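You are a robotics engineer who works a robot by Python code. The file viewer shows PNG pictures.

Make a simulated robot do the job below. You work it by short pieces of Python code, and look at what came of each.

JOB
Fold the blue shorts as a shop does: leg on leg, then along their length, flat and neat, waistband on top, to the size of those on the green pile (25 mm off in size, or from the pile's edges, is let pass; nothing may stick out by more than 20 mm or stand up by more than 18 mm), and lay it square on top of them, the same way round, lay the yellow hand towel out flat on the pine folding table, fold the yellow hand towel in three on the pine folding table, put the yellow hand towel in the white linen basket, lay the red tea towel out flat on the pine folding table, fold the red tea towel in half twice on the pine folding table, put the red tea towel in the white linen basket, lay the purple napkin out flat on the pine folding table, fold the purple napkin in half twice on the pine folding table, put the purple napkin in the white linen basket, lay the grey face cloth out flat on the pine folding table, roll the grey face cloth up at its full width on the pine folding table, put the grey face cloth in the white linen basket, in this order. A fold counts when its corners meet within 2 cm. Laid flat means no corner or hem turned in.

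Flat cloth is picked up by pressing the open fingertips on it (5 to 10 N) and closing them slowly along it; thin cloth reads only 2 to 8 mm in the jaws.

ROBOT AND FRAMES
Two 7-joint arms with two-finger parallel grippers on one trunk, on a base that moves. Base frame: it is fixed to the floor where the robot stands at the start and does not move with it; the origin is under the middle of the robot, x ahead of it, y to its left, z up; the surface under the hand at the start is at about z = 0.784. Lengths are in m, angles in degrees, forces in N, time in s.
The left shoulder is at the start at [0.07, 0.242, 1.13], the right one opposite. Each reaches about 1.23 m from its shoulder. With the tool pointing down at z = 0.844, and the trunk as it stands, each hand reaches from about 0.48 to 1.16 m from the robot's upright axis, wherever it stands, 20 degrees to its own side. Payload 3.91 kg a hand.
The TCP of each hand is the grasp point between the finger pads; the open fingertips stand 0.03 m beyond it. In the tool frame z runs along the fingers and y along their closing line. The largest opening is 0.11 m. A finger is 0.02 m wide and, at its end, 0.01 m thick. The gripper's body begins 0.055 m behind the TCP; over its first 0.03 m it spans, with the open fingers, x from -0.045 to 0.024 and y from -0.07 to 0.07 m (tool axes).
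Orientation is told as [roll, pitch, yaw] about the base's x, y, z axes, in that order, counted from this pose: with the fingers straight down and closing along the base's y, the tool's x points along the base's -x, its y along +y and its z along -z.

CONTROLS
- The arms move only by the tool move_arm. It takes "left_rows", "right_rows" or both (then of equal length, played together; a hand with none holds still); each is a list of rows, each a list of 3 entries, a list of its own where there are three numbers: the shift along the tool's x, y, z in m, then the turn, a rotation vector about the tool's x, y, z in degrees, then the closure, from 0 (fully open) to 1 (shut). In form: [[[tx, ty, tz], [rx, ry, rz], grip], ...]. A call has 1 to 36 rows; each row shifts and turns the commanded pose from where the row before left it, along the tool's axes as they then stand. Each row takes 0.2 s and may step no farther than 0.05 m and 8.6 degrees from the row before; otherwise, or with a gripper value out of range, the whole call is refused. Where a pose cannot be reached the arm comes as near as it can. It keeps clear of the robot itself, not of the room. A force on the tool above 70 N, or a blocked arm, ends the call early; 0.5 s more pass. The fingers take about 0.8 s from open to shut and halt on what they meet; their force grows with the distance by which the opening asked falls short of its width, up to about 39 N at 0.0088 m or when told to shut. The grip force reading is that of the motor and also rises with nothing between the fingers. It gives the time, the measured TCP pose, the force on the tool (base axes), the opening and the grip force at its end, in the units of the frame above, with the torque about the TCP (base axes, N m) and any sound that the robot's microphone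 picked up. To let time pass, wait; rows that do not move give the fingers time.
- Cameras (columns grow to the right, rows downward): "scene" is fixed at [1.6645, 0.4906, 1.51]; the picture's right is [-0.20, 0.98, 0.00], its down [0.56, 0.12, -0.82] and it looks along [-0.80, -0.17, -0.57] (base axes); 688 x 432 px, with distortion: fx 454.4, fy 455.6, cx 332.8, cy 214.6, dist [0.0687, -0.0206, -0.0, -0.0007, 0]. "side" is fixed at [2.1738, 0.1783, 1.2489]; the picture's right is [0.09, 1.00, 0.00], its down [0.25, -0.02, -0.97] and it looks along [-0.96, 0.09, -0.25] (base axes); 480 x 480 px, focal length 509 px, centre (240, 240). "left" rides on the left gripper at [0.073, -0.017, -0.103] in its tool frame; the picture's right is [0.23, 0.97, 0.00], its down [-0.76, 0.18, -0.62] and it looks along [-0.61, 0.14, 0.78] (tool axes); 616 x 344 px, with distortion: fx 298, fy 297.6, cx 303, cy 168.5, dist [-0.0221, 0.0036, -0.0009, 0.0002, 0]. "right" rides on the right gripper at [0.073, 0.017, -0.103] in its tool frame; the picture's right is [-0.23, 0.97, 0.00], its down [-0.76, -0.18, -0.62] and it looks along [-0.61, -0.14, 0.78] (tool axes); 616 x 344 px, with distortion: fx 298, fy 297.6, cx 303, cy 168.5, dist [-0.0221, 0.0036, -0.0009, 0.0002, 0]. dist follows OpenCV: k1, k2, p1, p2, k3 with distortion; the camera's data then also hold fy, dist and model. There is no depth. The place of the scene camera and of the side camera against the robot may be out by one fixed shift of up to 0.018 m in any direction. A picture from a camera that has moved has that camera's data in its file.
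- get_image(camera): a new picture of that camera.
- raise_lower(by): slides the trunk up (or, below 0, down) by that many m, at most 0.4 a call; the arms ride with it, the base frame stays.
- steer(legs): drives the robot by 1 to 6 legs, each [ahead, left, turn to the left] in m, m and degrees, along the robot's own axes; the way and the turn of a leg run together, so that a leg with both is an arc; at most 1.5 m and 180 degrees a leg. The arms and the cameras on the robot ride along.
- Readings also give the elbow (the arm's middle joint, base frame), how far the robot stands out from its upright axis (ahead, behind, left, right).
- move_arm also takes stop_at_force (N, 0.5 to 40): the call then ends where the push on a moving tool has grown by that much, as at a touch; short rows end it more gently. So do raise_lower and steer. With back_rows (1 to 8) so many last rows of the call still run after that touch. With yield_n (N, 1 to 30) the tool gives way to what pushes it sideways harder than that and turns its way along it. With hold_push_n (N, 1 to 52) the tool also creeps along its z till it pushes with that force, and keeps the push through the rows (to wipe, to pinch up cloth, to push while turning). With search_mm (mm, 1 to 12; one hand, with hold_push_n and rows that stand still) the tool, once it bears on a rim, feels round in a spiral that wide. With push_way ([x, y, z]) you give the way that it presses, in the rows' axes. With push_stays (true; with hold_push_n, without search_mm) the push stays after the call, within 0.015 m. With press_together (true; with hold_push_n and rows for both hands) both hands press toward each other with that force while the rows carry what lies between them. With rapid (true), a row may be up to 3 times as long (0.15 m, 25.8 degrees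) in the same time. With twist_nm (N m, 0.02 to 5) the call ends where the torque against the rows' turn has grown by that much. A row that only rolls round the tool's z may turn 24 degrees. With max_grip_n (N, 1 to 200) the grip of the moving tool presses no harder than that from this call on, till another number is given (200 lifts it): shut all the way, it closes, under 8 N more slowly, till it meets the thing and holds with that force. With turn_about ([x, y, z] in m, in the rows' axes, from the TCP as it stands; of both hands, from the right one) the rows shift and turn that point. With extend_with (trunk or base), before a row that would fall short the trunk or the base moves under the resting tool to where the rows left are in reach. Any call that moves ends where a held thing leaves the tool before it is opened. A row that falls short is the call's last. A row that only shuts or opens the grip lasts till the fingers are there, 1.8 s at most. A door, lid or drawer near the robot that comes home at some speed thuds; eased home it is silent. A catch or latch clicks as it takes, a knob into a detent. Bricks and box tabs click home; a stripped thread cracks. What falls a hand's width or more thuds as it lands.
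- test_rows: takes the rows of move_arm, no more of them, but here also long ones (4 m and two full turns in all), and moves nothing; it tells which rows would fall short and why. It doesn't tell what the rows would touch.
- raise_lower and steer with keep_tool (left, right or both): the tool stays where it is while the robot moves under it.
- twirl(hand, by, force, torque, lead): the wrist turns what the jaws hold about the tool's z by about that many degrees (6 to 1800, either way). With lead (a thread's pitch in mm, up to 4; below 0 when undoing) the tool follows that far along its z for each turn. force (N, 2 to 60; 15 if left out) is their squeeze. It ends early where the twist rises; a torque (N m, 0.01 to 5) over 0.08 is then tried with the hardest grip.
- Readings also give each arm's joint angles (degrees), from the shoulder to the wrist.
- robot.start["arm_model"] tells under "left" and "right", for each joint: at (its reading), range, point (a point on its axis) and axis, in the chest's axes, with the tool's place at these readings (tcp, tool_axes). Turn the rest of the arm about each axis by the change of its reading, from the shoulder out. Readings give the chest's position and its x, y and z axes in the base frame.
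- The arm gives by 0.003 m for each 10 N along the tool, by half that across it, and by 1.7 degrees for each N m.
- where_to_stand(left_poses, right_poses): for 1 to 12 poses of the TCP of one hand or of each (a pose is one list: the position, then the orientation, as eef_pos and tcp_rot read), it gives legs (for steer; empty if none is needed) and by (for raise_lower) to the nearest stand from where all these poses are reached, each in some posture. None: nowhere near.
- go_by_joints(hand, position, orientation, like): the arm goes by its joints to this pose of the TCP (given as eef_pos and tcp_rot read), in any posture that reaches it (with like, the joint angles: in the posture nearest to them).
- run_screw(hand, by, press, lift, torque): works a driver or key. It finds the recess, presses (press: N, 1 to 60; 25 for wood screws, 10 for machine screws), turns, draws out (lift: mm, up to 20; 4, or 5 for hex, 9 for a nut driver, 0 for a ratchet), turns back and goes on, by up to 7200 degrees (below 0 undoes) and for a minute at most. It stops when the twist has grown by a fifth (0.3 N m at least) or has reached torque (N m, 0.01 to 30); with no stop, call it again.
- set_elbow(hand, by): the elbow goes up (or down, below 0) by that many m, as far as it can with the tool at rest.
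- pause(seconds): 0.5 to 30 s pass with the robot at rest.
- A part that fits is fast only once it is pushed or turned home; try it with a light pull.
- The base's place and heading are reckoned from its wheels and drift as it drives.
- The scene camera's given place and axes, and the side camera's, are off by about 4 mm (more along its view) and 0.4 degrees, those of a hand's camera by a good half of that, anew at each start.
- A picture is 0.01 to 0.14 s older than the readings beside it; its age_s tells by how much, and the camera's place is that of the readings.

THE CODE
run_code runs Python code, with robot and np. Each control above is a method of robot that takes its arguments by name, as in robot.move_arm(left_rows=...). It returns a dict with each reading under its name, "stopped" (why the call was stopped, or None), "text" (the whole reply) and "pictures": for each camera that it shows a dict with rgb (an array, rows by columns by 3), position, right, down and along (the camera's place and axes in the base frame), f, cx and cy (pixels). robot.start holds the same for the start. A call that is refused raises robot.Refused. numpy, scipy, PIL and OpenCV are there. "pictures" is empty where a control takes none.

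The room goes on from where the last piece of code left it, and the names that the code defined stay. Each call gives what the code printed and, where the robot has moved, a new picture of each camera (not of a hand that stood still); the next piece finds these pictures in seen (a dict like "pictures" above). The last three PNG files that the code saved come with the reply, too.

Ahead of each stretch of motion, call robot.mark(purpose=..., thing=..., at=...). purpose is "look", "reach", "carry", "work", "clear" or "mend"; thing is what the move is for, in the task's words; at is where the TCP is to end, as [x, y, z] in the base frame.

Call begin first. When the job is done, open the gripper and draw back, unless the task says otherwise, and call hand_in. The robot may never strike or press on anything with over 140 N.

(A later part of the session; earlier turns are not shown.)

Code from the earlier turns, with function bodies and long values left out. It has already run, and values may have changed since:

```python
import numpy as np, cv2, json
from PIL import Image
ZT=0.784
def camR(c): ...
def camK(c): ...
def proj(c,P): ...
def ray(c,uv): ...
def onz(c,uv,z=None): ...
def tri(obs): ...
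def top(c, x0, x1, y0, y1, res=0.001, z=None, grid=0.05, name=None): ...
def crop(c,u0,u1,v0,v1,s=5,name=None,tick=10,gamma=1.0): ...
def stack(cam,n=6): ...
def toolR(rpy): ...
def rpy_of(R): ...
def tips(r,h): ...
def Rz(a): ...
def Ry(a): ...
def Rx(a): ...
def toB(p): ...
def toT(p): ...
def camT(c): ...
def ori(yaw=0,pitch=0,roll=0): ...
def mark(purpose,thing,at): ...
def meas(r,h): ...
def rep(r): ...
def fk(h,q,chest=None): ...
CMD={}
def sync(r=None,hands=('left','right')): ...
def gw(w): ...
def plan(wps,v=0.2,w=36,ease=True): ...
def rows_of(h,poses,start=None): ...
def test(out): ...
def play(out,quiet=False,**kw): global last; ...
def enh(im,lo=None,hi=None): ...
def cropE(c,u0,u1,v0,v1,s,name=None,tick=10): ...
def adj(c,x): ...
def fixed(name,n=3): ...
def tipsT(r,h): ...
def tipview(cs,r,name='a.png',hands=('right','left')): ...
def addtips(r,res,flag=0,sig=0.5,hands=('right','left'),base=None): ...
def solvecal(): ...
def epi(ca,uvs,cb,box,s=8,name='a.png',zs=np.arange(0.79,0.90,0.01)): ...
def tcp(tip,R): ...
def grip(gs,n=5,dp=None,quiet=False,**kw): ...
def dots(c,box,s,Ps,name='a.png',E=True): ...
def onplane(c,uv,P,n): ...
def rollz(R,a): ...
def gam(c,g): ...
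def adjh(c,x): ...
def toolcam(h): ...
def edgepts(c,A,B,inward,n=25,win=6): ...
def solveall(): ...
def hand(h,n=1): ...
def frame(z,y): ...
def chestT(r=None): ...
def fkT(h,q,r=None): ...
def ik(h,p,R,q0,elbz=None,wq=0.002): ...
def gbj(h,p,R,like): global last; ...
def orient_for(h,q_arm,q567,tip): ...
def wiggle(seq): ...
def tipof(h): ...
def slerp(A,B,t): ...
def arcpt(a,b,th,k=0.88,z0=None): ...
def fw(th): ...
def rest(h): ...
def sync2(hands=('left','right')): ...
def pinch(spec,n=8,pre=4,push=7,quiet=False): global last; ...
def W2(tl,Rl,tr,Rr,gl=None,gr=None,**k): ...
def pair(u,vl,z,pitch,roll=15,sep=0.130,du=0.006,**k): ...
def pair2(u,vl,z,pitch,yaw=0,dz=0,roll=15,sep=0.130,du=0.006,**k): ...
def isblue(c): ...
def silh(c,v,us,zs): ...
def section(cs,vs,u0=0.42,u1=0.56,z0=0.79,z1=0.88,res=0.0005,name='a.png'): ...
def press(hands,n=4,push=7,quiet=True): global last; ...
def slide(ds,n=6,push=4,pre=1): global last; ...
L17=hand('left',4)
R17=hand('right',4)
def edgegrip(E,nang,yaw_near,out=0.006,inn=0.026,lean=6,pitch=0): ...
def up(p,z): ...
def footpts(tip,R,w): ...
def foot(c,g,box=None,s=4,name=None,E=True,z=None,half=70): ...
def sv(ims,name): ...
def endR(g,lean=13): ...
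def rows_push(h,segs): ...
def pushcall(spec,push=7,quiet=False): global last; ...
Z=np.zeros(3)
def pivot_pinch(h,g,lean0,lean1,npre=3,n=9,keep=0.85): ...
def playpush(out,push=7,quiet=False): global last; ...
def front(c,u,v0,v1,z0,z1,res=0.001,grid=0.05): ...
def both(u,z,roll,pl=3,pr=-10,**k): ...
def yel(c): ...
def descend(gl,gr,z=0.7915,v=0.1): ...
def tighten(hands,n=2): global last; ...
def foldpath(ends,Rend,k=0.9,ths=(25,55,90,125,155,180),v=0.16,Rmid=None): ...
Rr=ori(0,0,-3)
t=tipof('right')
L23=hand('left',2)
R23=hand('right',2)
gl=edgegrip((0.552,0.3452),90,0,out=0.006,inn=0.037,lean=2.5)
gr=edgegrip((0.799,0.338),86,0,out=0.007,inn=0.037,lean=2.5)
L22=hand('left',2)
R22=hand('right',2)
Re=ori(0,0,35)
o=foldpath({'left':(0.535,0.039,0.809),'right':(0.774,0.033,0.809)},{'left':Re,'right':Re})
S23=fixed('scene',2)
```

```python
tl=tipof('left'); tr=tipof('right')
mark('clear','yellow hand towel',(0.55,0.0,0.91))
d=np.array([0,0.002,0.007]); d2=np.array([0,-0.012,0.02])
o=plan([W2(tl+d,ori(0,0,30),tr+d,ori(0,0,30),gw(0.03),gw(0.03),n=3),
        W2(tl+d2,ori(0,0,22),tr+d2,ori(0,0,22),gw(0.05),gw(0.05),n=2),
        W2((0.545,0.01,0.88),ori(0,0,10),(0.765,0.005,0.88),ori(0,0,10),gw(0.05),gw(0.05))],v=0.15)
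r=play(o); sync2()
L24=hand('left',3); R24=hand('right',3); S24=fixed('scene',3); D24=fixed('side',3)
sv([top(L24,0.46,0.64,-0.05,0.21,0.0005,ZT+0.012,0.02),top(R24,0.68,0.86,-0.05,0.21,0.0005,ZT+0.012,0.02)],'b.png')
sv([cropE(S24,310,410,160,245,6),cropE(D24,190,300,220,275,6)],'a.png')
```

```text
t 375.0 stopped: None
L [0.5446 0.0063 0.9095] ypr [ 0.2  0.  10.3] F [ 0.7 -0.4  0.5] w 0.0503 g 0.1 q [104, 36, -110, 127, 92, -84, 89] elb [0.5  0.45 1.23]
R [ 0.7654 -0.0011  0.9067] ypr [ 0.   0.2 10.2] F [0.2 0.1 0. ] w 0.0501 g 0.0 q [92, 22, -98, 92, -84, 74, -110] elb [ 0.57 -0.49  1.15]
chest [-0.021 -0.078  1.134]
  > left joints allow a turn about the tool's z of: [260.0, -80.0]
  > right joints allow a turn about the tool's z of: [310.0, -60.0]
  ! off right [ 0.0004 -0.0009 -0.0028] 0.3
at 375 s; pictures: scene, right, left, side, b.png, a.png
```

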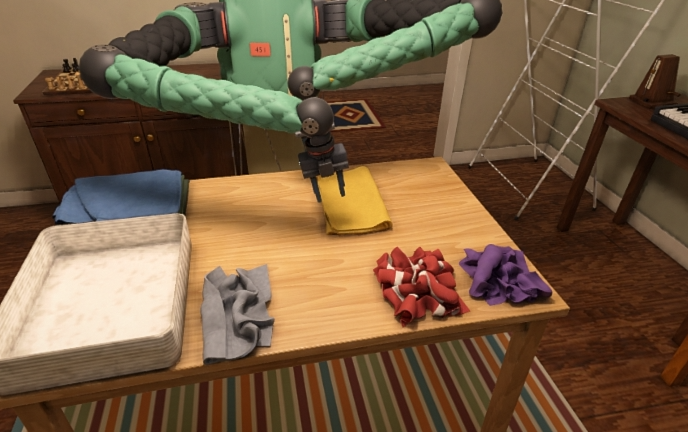

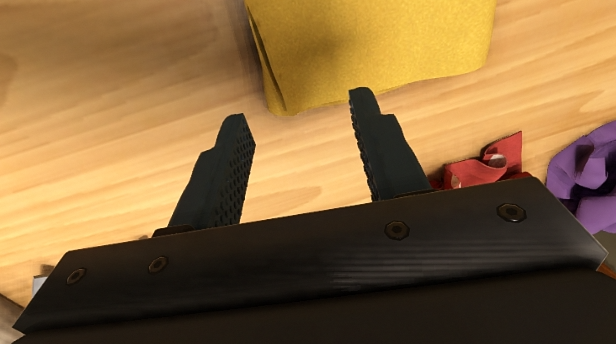

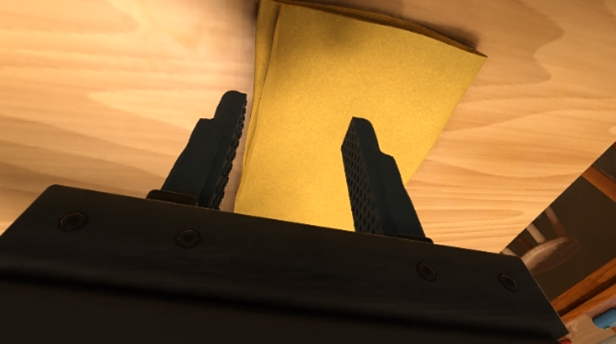

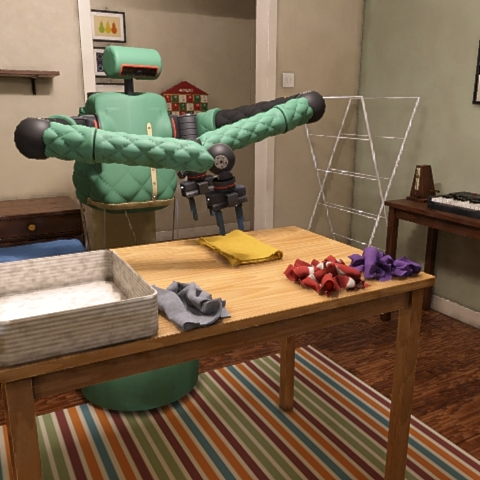

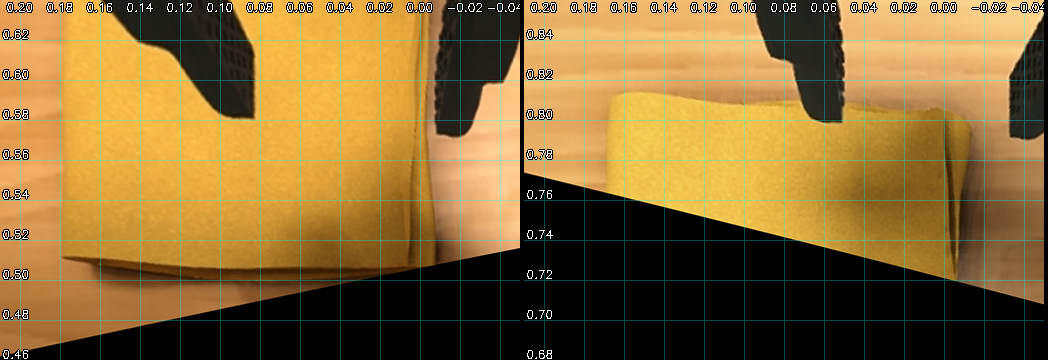

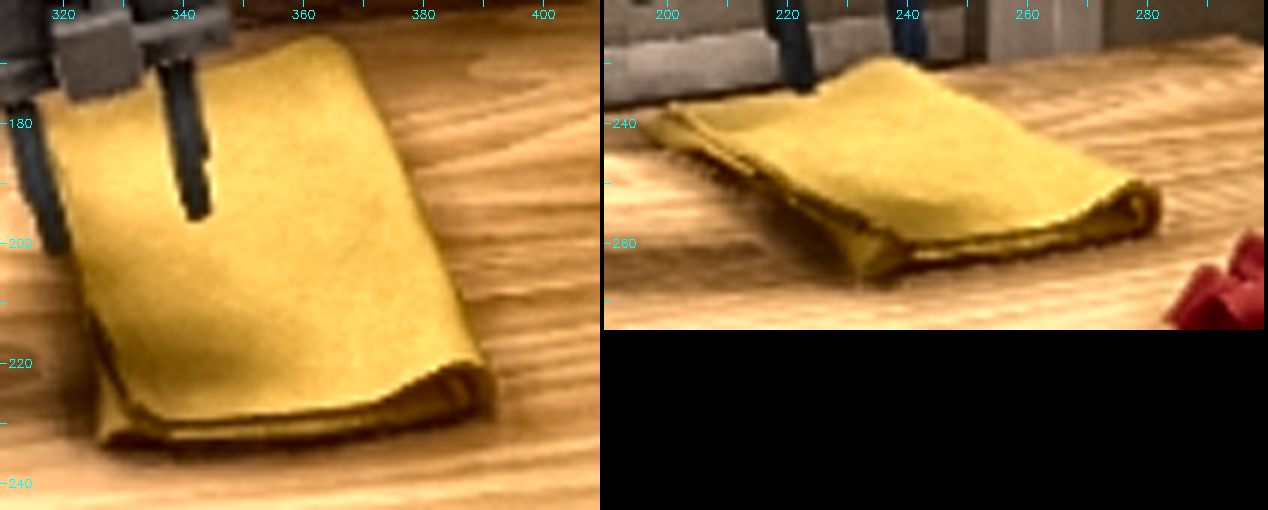

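```python
sv([top(S24,0.70,1.18,-0.72,-0.30,0.001,0.873,0.05),top(S24,0.70,1.18,-0.72,-0.30,0.001,0.792,0.05)],'a.png')
cropE(S24,0,210,200,400,4,'b.png');
```

```text
at 375 s; pictures: a.png, b.png
```

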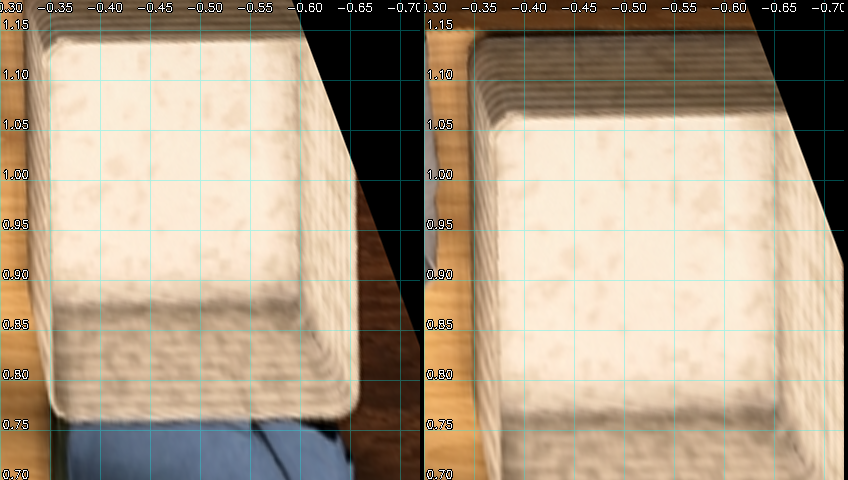

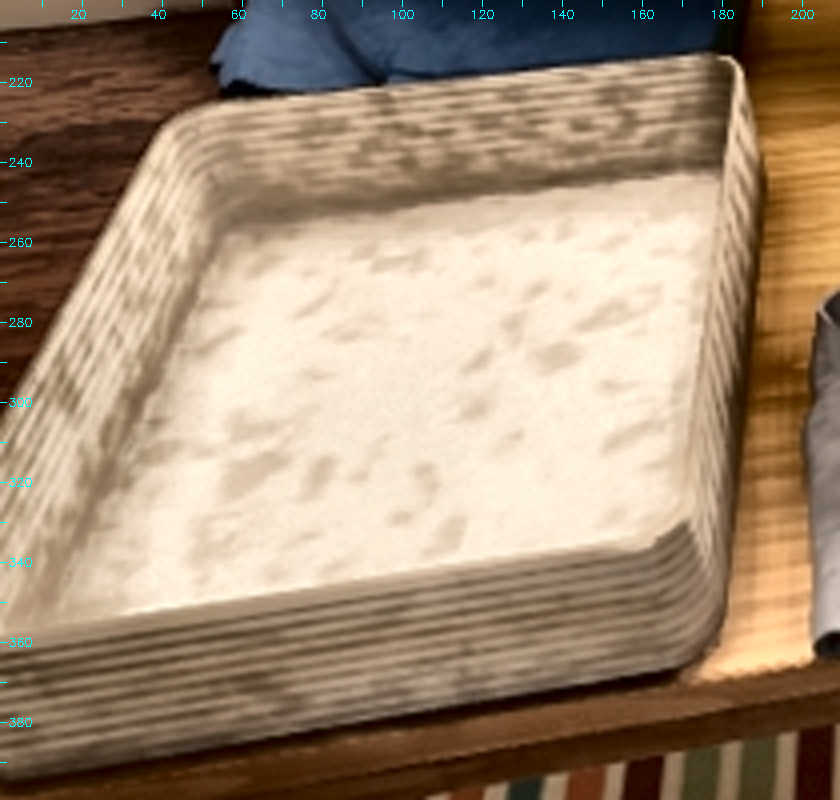

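```python
def carry_wps(uL,uR,v0,v1,lL=-20,lR=20,zh=1.07):
    return [W2((0.545,0.03,0.80),ori(0,0,5),(0.76,0.03,0.80),ori(0,0,5)),
            W2((0.56,0.10,0.97),ori(0,0,0),(0.775,0.10,0.97),ori(0,0,0)),
            W2((0.70,-0.12,zh),ori(0,0,lL/2),(0.915,-0.12,zh),ori(0,0,lR/2)),
            W2((uL,v0,zh),ori(0,0,lL),(uR,v0,zh),ori(0,0,lR)),
            W2((uL,v0,0.95),ori(0,0,lL),(uR,v0,0.95),ori(0,0,lR)),
            W2((uL,v1,0.81),ori(0,0,lL),(uR,v1,0.81),ori(0,0,lR))]
for args in [(0.825,1.04,-0.385,-0.53,-18,18),(0.825,1.04,-0.385,-0.53,-10,15)]:
    o=plan(carry_wps(*args),v=0.2); print(args,len(o['left']),test(o))
```

```text
(0.825, 1.04, -0.385, -0.53, -18, 18) 33 right hand would fall short: row 31, 32, 33 (row 31: joint 7 at its end (1 is at the shoulder); short by 0.019 m and 0.0 degrees; another posture of the arm reaches the last pose; with extend_with the robot looks for a place from which the rows are in reach)
(0.825, 1.04, -0.385, -0.53, -10, 15) 33 left hand would fall short: row 32, 33 (row 32: the arm would meet the other arm; short by 0.015 m and 0.0 degrees; no clear posture reaches the last pose from here; it does with the base 0.1 m ahead and 0.0 to the left; it does with the tool turned by [11.0, -27.0, 5.0] degrees about the base axes; with extend_with the robot looks for a place from which the rows are in reach)
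right hand would fall short: row 31, 32, 33 (row 31: joint 7 at its end (1 is at the shoulder); short by 0.007 m and 0.0 degrees; another posture of the arm reaches the last pose; with extend_with the robot looks for a place from which the rows are in reach)
at 375 s; pictures: scene, side
```

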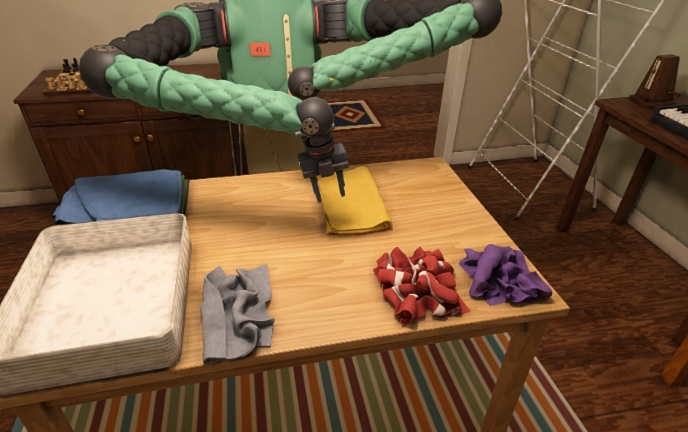

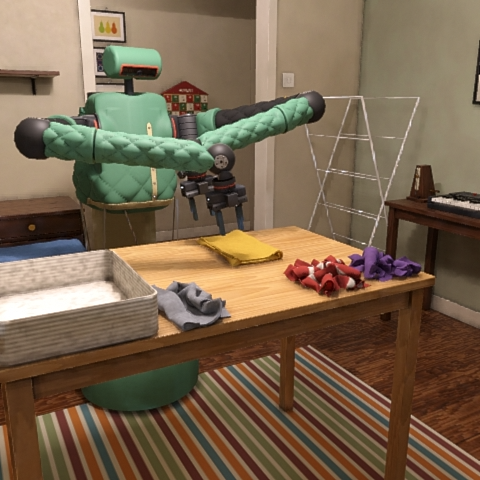

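```python
def carry_wps(uL,uR,v0,v1,lL=-20,lR=20,yl=-3,yr=-9,dv=-0.012,zh=1.07):
    return [W2((0.545,0.03,0.80),ori(0,0,5),(0.76,0.03,0.80),ori(0,0,5)),
            W2((0.56,0.10,0.97),ori(0,0,0),(0.775,0.10,0.97),ori(0,0,0)),
            W2((0.70,-0.12,zh),ori(yl/2,0,lL/2),(0.915,-0.12+dv/2,zh),ori(yr/2,0,lR/2)),
            W2((uL,v0,zh),ori(yl,0,lL),(uR,v0+dv,zh),ori(yr,0,lR)),
            W2((uL,v0,0.95),ori(yl,0,lL),(uR,v0+dv,0.95),ori(yr,0,lR)),
            W2((uL,v1,0.81),ori(yl,0,lL),(uR,v1+dv,0.81),ori(yr,0,lR))]
for args in [(0.83,1.045,-0.385,-0.525,-15,15,-3,-8),(0.83,1.045,-0.385,-0.525,-12,18,-3,-10)]:
    o=plan(carry_wps(*args),v=0.2); print(args,len(o['left']),test(o))
```

```text
(0.83, 1.045, -0.385, -0.525, -15, 15, -3, -8) 33 right hand would fall short: row 33 (row 33: joint 7 at its end (1 is at the shoulder); short by 0.009 m and 0.0 degrees; another posture of the arm reaches the last pose; with extend_with the robot looks for a place from which the rows are in reach)
(0.83, 1.045, -0.385, -0.525, -12, 18, -3, -10) 33 every row is in reach
at 375 s; pictures: scene, side
```

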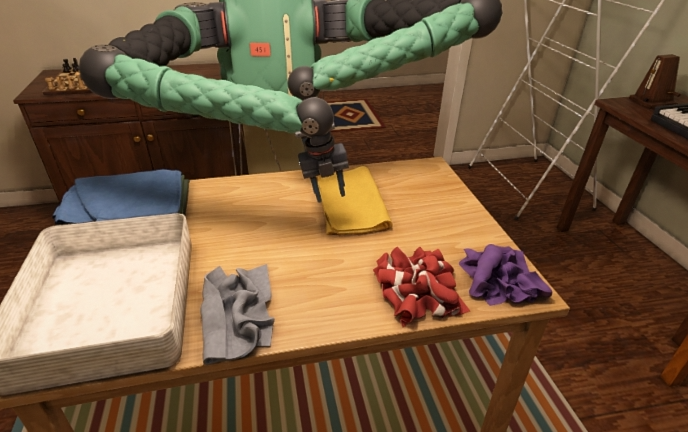

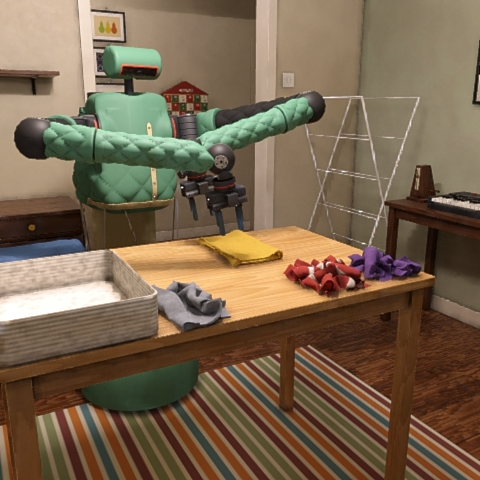

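```python
gl=edgegrip((0.543,-0.006),-89,0,out=0.009,inn=0.040,lean=7); gr=edgegrip((0.762,-0.010),-95,0,out=0.009,inn=0.042,lean=7)
mark('reach','yellow hand towel',up(gl['tip'],0.82))
r=play(descend(gl,gr,0.7945),quiet=True)
r=playpush({'left':pivot_pinch('left',gl,7,12,4,8),'right':pivot_pinch('right',gr,7,12,4,8)},7)
L22=hand('left',2); R22=hand('right',2); S22=fixed('scene',2)
sv([cropE(L22,215,395,30,200,3),cropE(R22,215,395,30,200,3)],'a.png'); cropE(S22,310,410,160,245,6,'b.png');
```

```text
! off left [ 0.0022 -0.0023  0.0009] 0.1
  ! off right [-0.0025 -0.001   0.003 ] 0.5
t 380.9 stopped: None
L [0.5475 0.0227 0.8236] ypr [ 0.7 -0.1 11.7] F [ 2.8 -1.1  7.5] w 0.0074 g 32.4 q [99, 35, -115, 126, 85, -82, 90] elb [0.51 0.45 1.18]
R [0.7622 0.0219 0.8214] ypr [-4.5 -0.3 11.7] F [ 0.1 -3.   7.6] w 0.0086 g 34.0 q [88, 20, -100, 91, -89, 68, -105] elb [ 0.58 -0.47  1.1 ]
chest [-0.021 -0.079  1.128]
  > left joints allow a turn about the tool's z of: [260.0, -80.0]
  > right joints allow a turn about the tool's z of: [270.0, -60.0]
left tip [0.5475 0.0288 0.7942]
right tip [0.7629 0.0279 0.792 ]
at 381 s; pictures: scene, right, left, side, a.png, b.png
```

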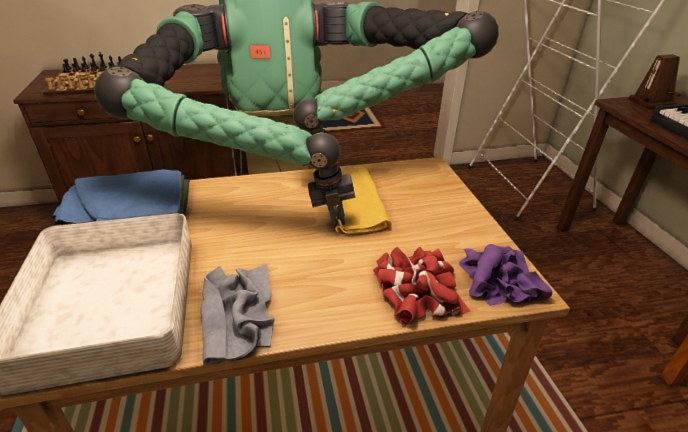

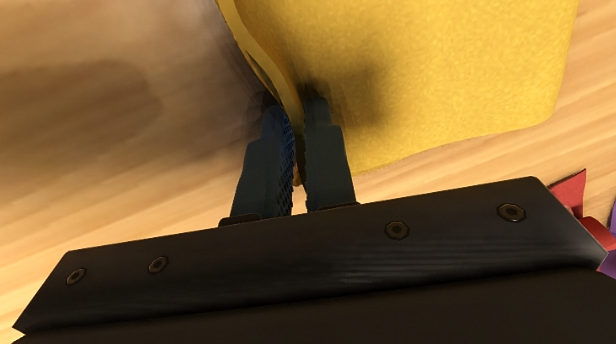

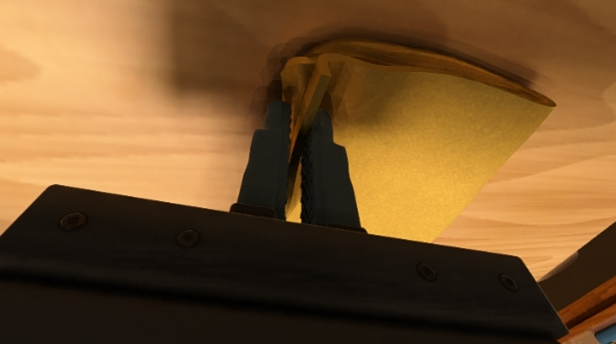

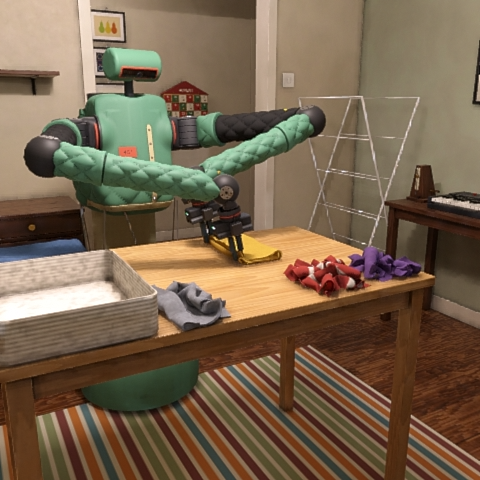

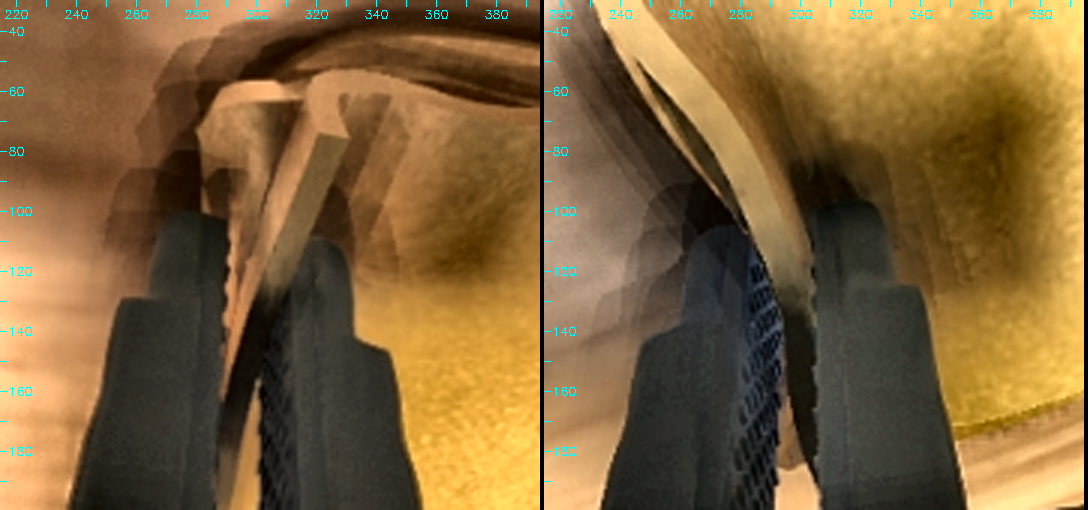

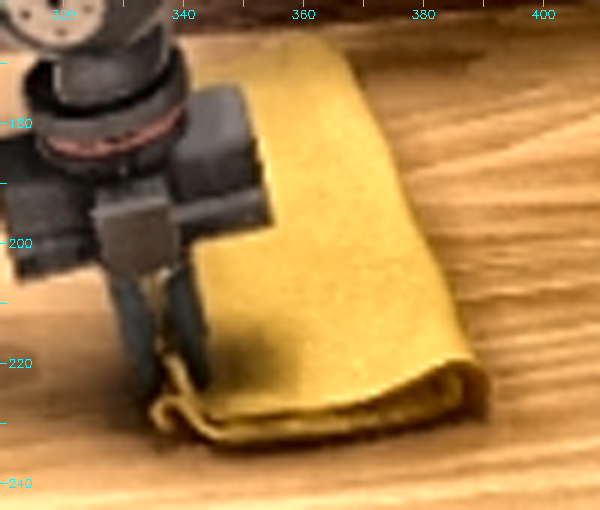

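```python
mark('carry','yellow hand towel',(0.83,-0.52,0.84))
tighten(['left','right'],2)
uL,uR,v0,v1,lL,lR,yl,yr,dv=0.83,1.044,-0.395,-0.525,-12,18,-3,-10,-0.014
o=plan([W2((0.555,0.055,0.87),ori(0,0,8),(0.770,0.054,0.87),ori(-4,0,8),1.0,1.0),
        W2((0.60,0.03,0.98),ori(0,0,0),(0.814,0.028,0.98),ori(-4,0,5)),
        W2((0.72,-0.16,1.05),ori(-2,0,-6),(0.934,-0.167,1.05),ori(-6,0,10)),
        W2((uL,v0-0.01,1.05),ori(yl,0,lL),(uR,v0+dv-0.01,1.05),ori(yr,0,lR-4))],v=0.17)
r=play(o); sync2()
S25=fixed('scene',2); D25=fixed('side',2)
sv([cropE(S25,40,260,130,380,2),cropE(D25,0,200,130,340,2)],'a.png')
```

```text
[('left', 0.0073, 30.9), ('right', 0.0085, 34.8)]
t 387.8 stopped: None
L [ 0.8325 -0.402   1.0762] ypr [ -2.8   0.3 -11.9] F [ 0.9 -0.2 -0.9] w 0.0066 g 28.0 q [102, -6, -95, 57, 110, -81, 60] elb [0.58 0.07 1.24]
R [ 1.0429 -0.4275  1.0789] ypr [-10.3  -0.1  14.2] F [-0.3  0.6  0.7] w 0.0084 g 33.2 q [98, 28, -90, 40, -76, 92, -157] elb [ 0.55 -0.54  1.2 ]
chest [-0.019 -0.082  1.13 ]
  > left joints allow a turn about the tool's z of: [230.0, -80.0]
  > right joints allow a turn about the tool's z of: [330.0, -10.0]
  ! off left [ 0.0022 -0.0033 -0.0031] 0.4
at 390 s; pictures: scene, right, left, side, a.png
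```

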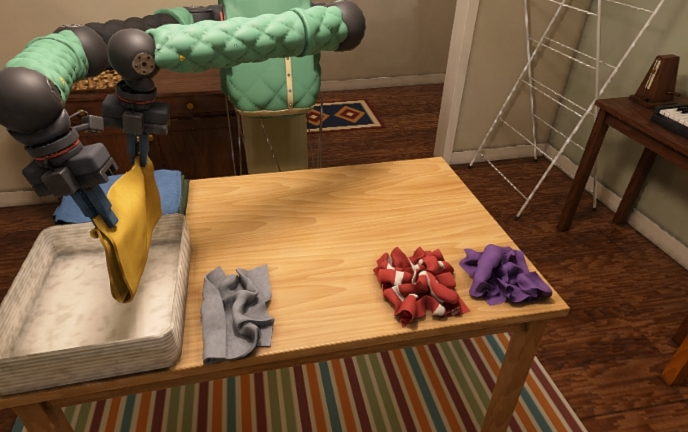

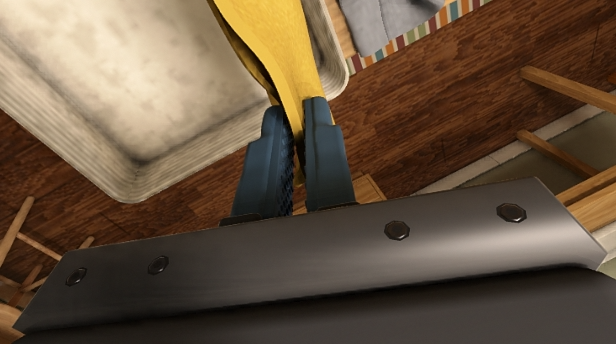

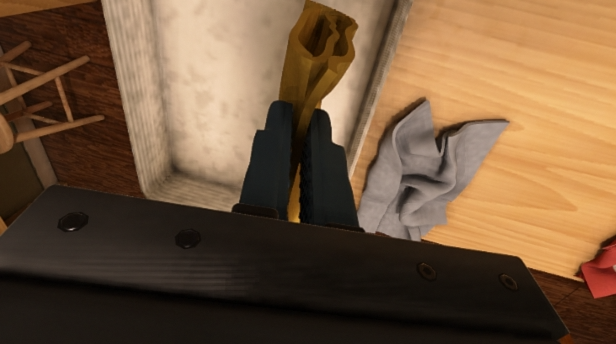

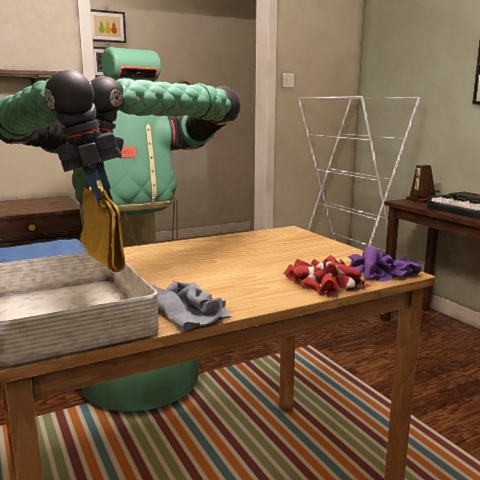

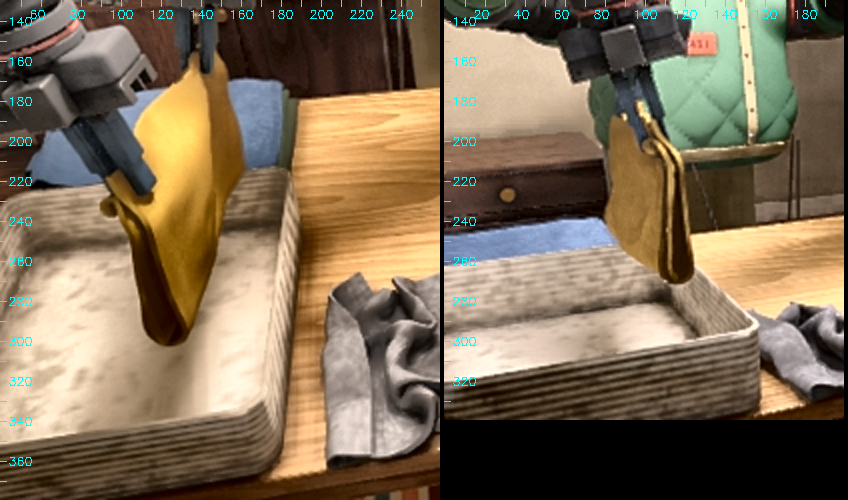

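```python
print(tri([(S25,(128,301)),(D25,(117,271))]))
def bw(v,z,a=1.0,**k): return W2((uL,v,z),ori(yl,0,lL),(uR,v+dv,z),ori(yr,0,14+4*a),**k)
o=plan([bw(-0.395,0.965,0),bw(-0.42,0.915,0.3),bw(-0.468,0.865,0.7),bw(-0.508,0.828),bw(-0.526,0.810,v=0.06)],v=0.12)
t=test(o); print(t)
if 'every row' in t: r=play(o); sync2()
```

```text
(array([ 1.08715642, -0.41340071,  0.91433184]), [[-0.4, -0.3], [0.3, 0.3]])
Traceback (most recent call last):
  File "code131", line 3, in <module>
    o=plan([bw(-0.395,0.965,0),bw(-0.42,0.915,0.3),bw(-0.468,0.865,0.7),bw(-0.508,0.828),bw(-0.526,0.810,v=0.06)],v=0.12)
                                                                                         ~~^^^^^^^^^^^^^^^^^^^^^
TypeError: bw() got multiple values for argument 'v'
at 390 s; pictures: none, as the robot has not moved
```

```python
def bw(y,z,a=1.0,**k): return W2((uL,y,z),ori(yl,0,lL),(uR,y+dv,z),ori(yr,0,14+4*a),**k)
o=plan([bw(-0.39,0.955,0),bw(-0.42,0.905,0.3),bw(-0.468,0.86,0.7),bw(-0.508,0.826),bw(-0.526,0.810,v=0.06)],v=0.12)
r=play(o); sync2()
```

```text
t 393.0 stopped: None
L [ 0.8307 -0.5178  0.8409] ypr [ -3.3   0.3 -12.2] F [ 0.4 -0.1  0.1] w 0.0066 g 27.8 q [86, -22, -100, 35, 103, -72, 52] elb [ 0.54 -0.08  1.09]
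R [ 1.039  -0.5477  0.839 ] ypr [-9.9  0.  18. ] F [-0.8  0.1  0. ] w 0.0084 g 33.6 q [82, 30, -83, 30, -78, 82, -173] elb [ 0.53 -0.56  1.06]
chest [-0.019 -0.084  1.134]
  > left joints allow a turn about the tool's z of: [220.0, -120.0]
  > right joints allow a turn about the tool's z of: [340.0, 0.0]
  ! off left [0.0004 0.0019 0.0016] 0.5
  ! off right [-0.0034  0.0014  0.0005] 0.1
at 393 s; pictures: scene, right, left, side
```

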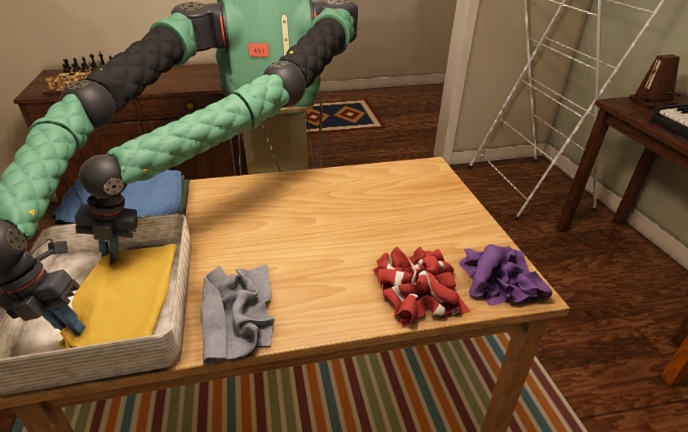

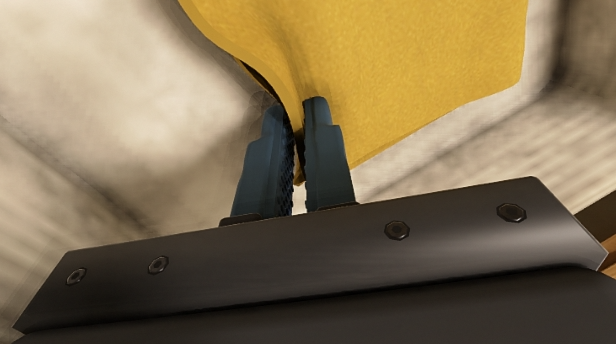

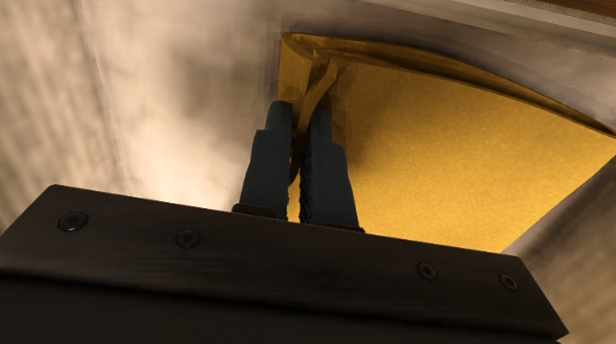

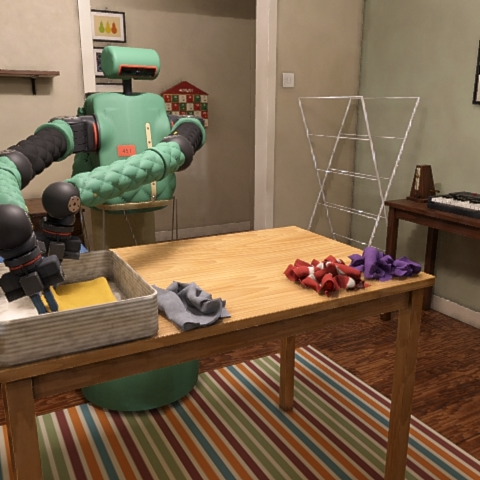

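```python
tl=tipof('left'); tr=tipof('right')
mark('clear','yellow hand towel',(0.83,-0.47,0.99))
Rl=CMD['left'][1]; Rr=ori(-14,0,16)
o=plan([W2(tl+[0,-0.014,0.004],Rl,tr+[0,-0.008,0.006],Rr,gw(0.045),gw(0.045),n=3),
        W2(tl+[0,-0.022,0.035],Rl,tr+[0,-0.018,0.035],Rr,gw(0.065),gw(0.065),n=2),
        W2((0.82,-0.47,0.96),ori(-5,0,-12),(1.03,-0.50,0.96),ori(-20,0,12))],v=0.17)
r=play(o); sync2()
L26=hand('left',2); R26=hand('right',2); S26=fixed('scene',4); D26=fixed('side',4)
sv([top(L26,0.74,0.94,-0.62,-0.33,0.0006,0.802,0.02),top(R26,0.94,1.14,-0.62,-0.33,0.0006,0.802,0.02)],'a.png')
```

```text
t 394.0 stopped: None
L [ 0.8308 -0.5225  0.8415] ypr [ -3.1   0.  -12. ] F [ 0.1 -0.4 -0.1] w 0.0371 g 0.0 q [83, -23, -90, 33, 92, -76, 52] elb [ 0.53 -0.09  1.07]
R [ 1.0393 -0.5538  0.8428] ypr [-13.5   0.2  16.3] F [-0.1  0.   0. ] w 0.0379 g 0.0 q [82, 31, -84, 31, -79, 82, -168] elb [ 0.53 -0.57  1.07]
chest [-0.02  -0.083  1.128]
  > left hand out of reach, approached as far as the arm can: row 3 (row 3: joint 2 at its end (1 is at the shoulder); short by 0.004 m and 0.0 degrees)
  > left joints allow a turn about the tool's z of: [220.0, -120.0]
  > right joints allow a turn about the tool's z of: [340.0, 0.0]
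  ! off left [ 0.0102 -0.0587 -0.1478] 1.9
  ! off right [ 0.0114 -0.0479 -0.1465] 7.8
at 394 s; pictures: scene, right, left, side, a.png
```

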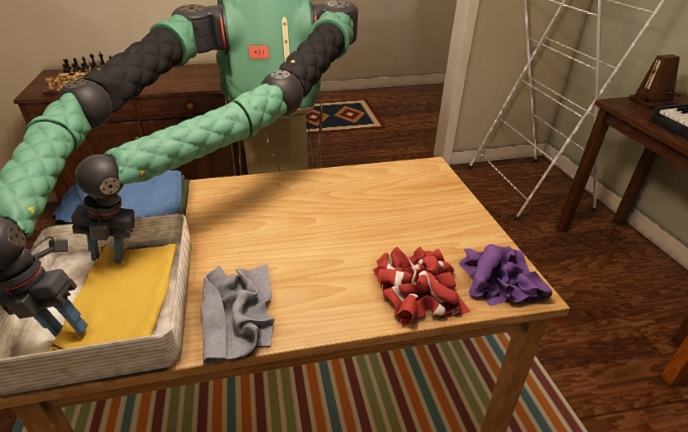

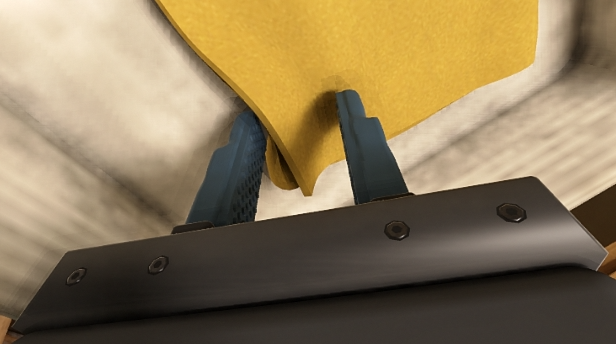

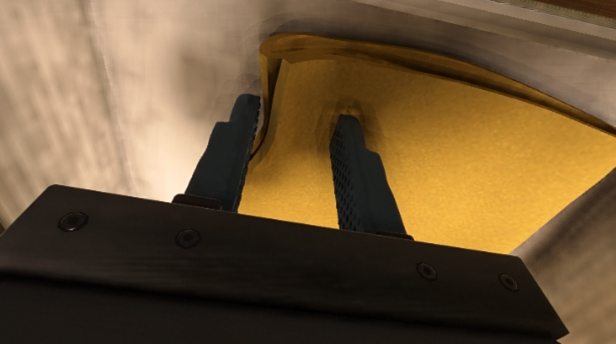

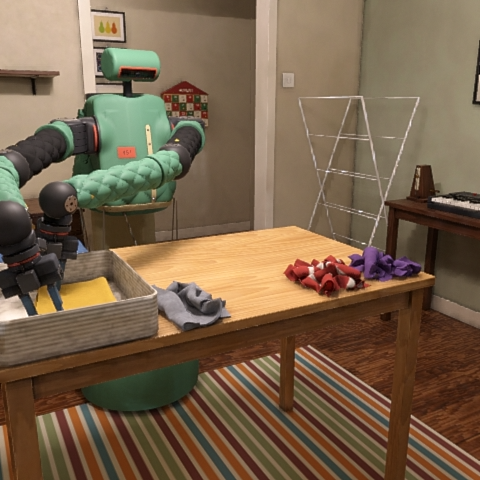

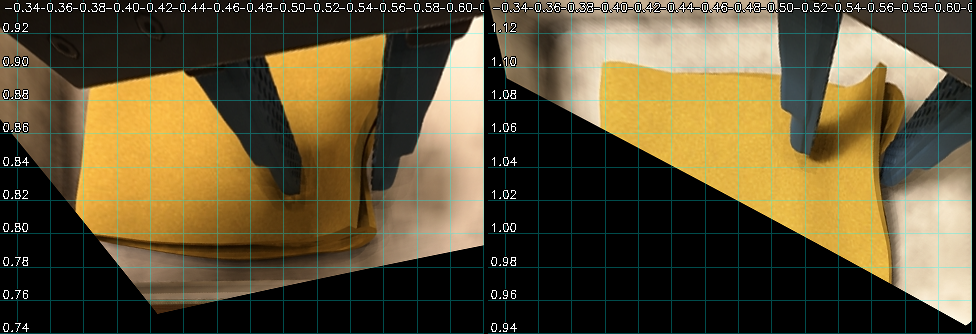

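```python
tl=tipof('left'); tr=tipof('right'); CMD['left'][2]=CMD['right'][2]=gw(0.037)
Rl=CMD['left'][1]; Rr=CMD['right'][1]
o=plan([W2(tl+[0,0.001,0.008],Rl,tr+[0,-0.002,0.008],Rr,gw(0.07),gw(0.07),n=2),
        W2(tl+[0,0.004,0.04],Rl,tr+[0,-0.004,0.04],Rr,gw(0.08),gw(0.08),n=2),
        W2((0.82,-0.46,0.96),ori(-5,0,-12),(1.03,-0.49,0.96),ori(-20,0,12))],v=0.17)
r=play(o); sync2()
L26=hand('left',2); R26=hand('right',2); S26=fixed('scene',4); D26=fixed('side',4)
sv([top(L26,0.74,0.94,-0.62,-0.33,0.0006,0.802,0.02),top(R26,0.94,1.14,-0.62,-0.33,0.0006,0.802,0.02)],'a.png')
sv([crop(S26,360,490,230,340,6),crop(D26,275,385,240,310,6)],'b.png')
```

```text
t 401.8 stopped: None
L [ 0.8194 -0.4501  0.9879] ypr [ -4.9  -0.3 -12.2] F [ 0.2 -0.1  0.8] w 0.0799 g 0.0 q [90, -11, -85, 54, 94, -83, 60] elb [0.58 0.03 1.14]
R [ 1.0267 -0.4944  0.9927] ypr [-20.1  -0.2  11.7] F [-0.7 -0.2  0. ] w 0.08 g 0.1 q [91, 34, -86, 46, -83, 88, -148] elb [ 0.52 -0.59  1.14]
chest [-0.02  -0.081  1.133]
  > left joints allow a turn about the tool's z of: [230.0, -110.0]
  > right joints allow a turn about the tool's z of: [320.0, -20.0]
  ! off left [-0.0012  0.0037 -0.0014] 0.4
  ! off right [-0.0012  0.0014  0.0034] 0.4
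at 402 s; pictures: scene, right, left, side, a.png, b.png
```

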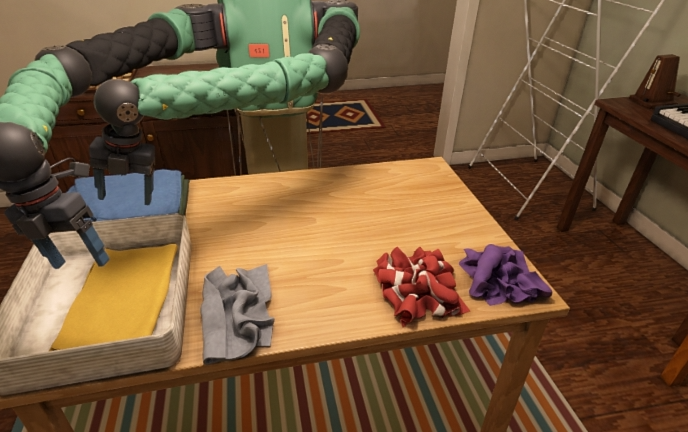

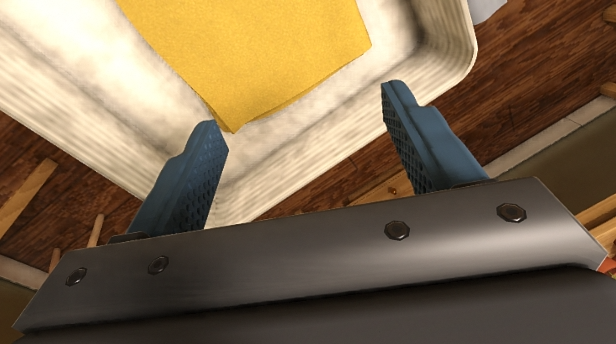

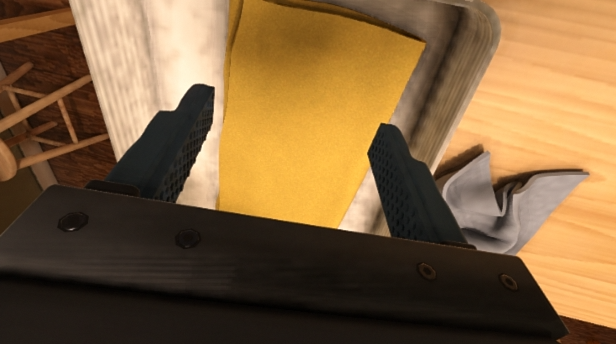

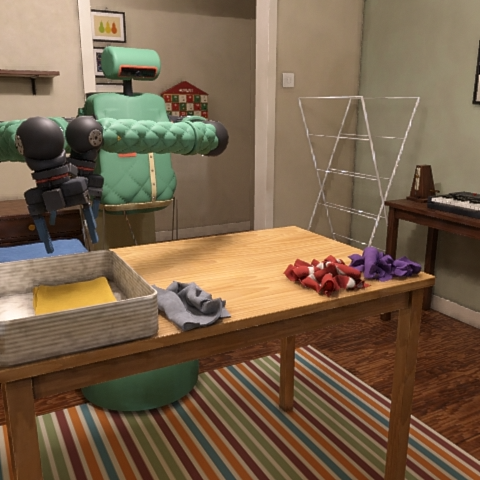

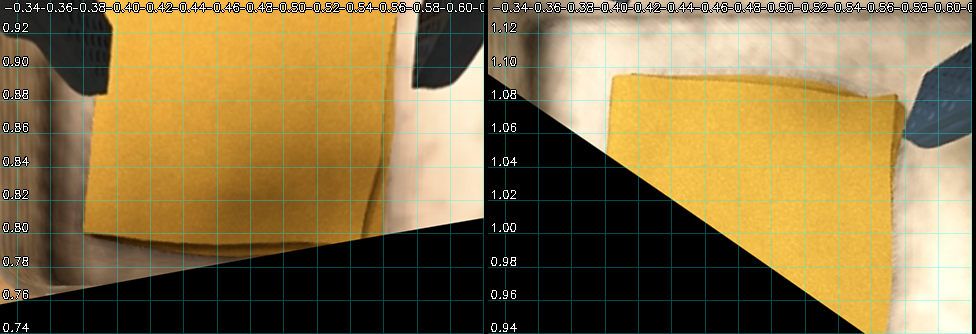

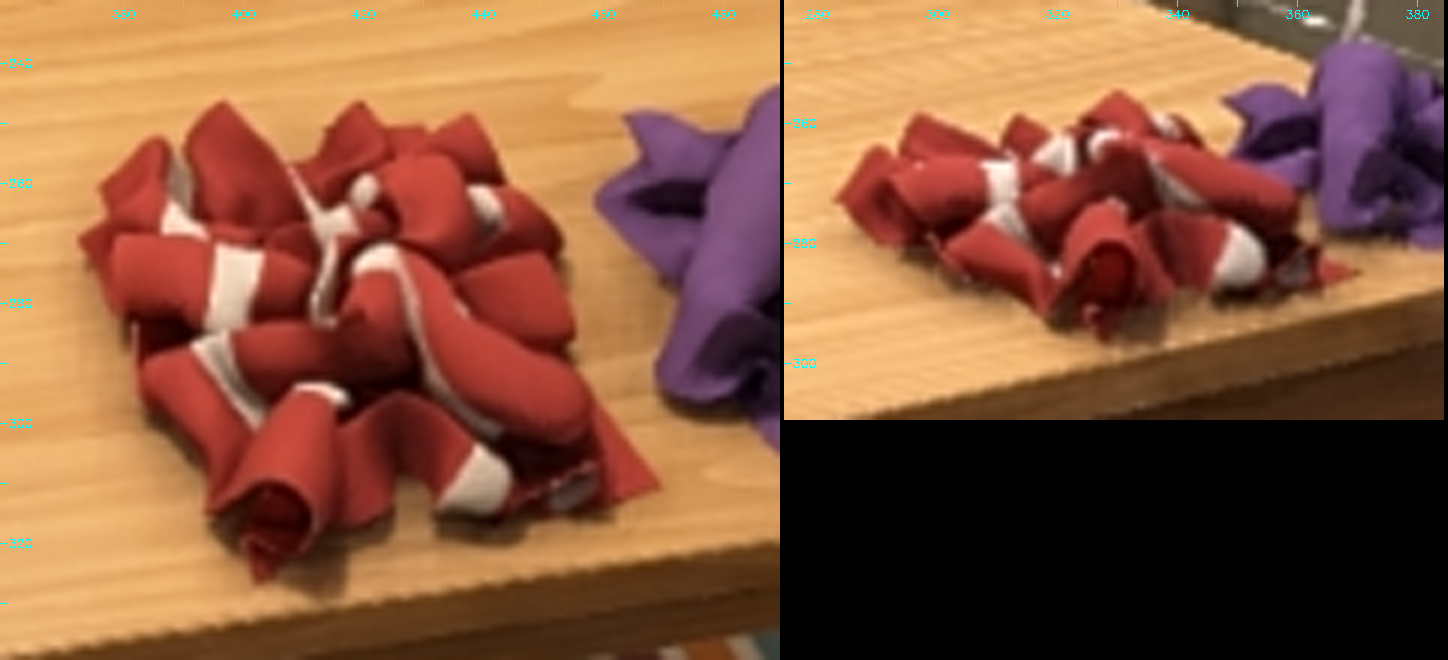

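```python
a=crop(L17,255,490,0,155,4,None,gamma=0.7); b=crop(R17,430,616,70,200,4,None,gamma=0.7)
Image.fromarray(a).save('a.png'); Image.fromarray(b).save('b.png')
top(L17,0.86,1.16,0.04,0.30,0.0004,0.80,0.02,'c.png');
```

```text
at 402 s; pictures: a.png, b.png, c.png
```

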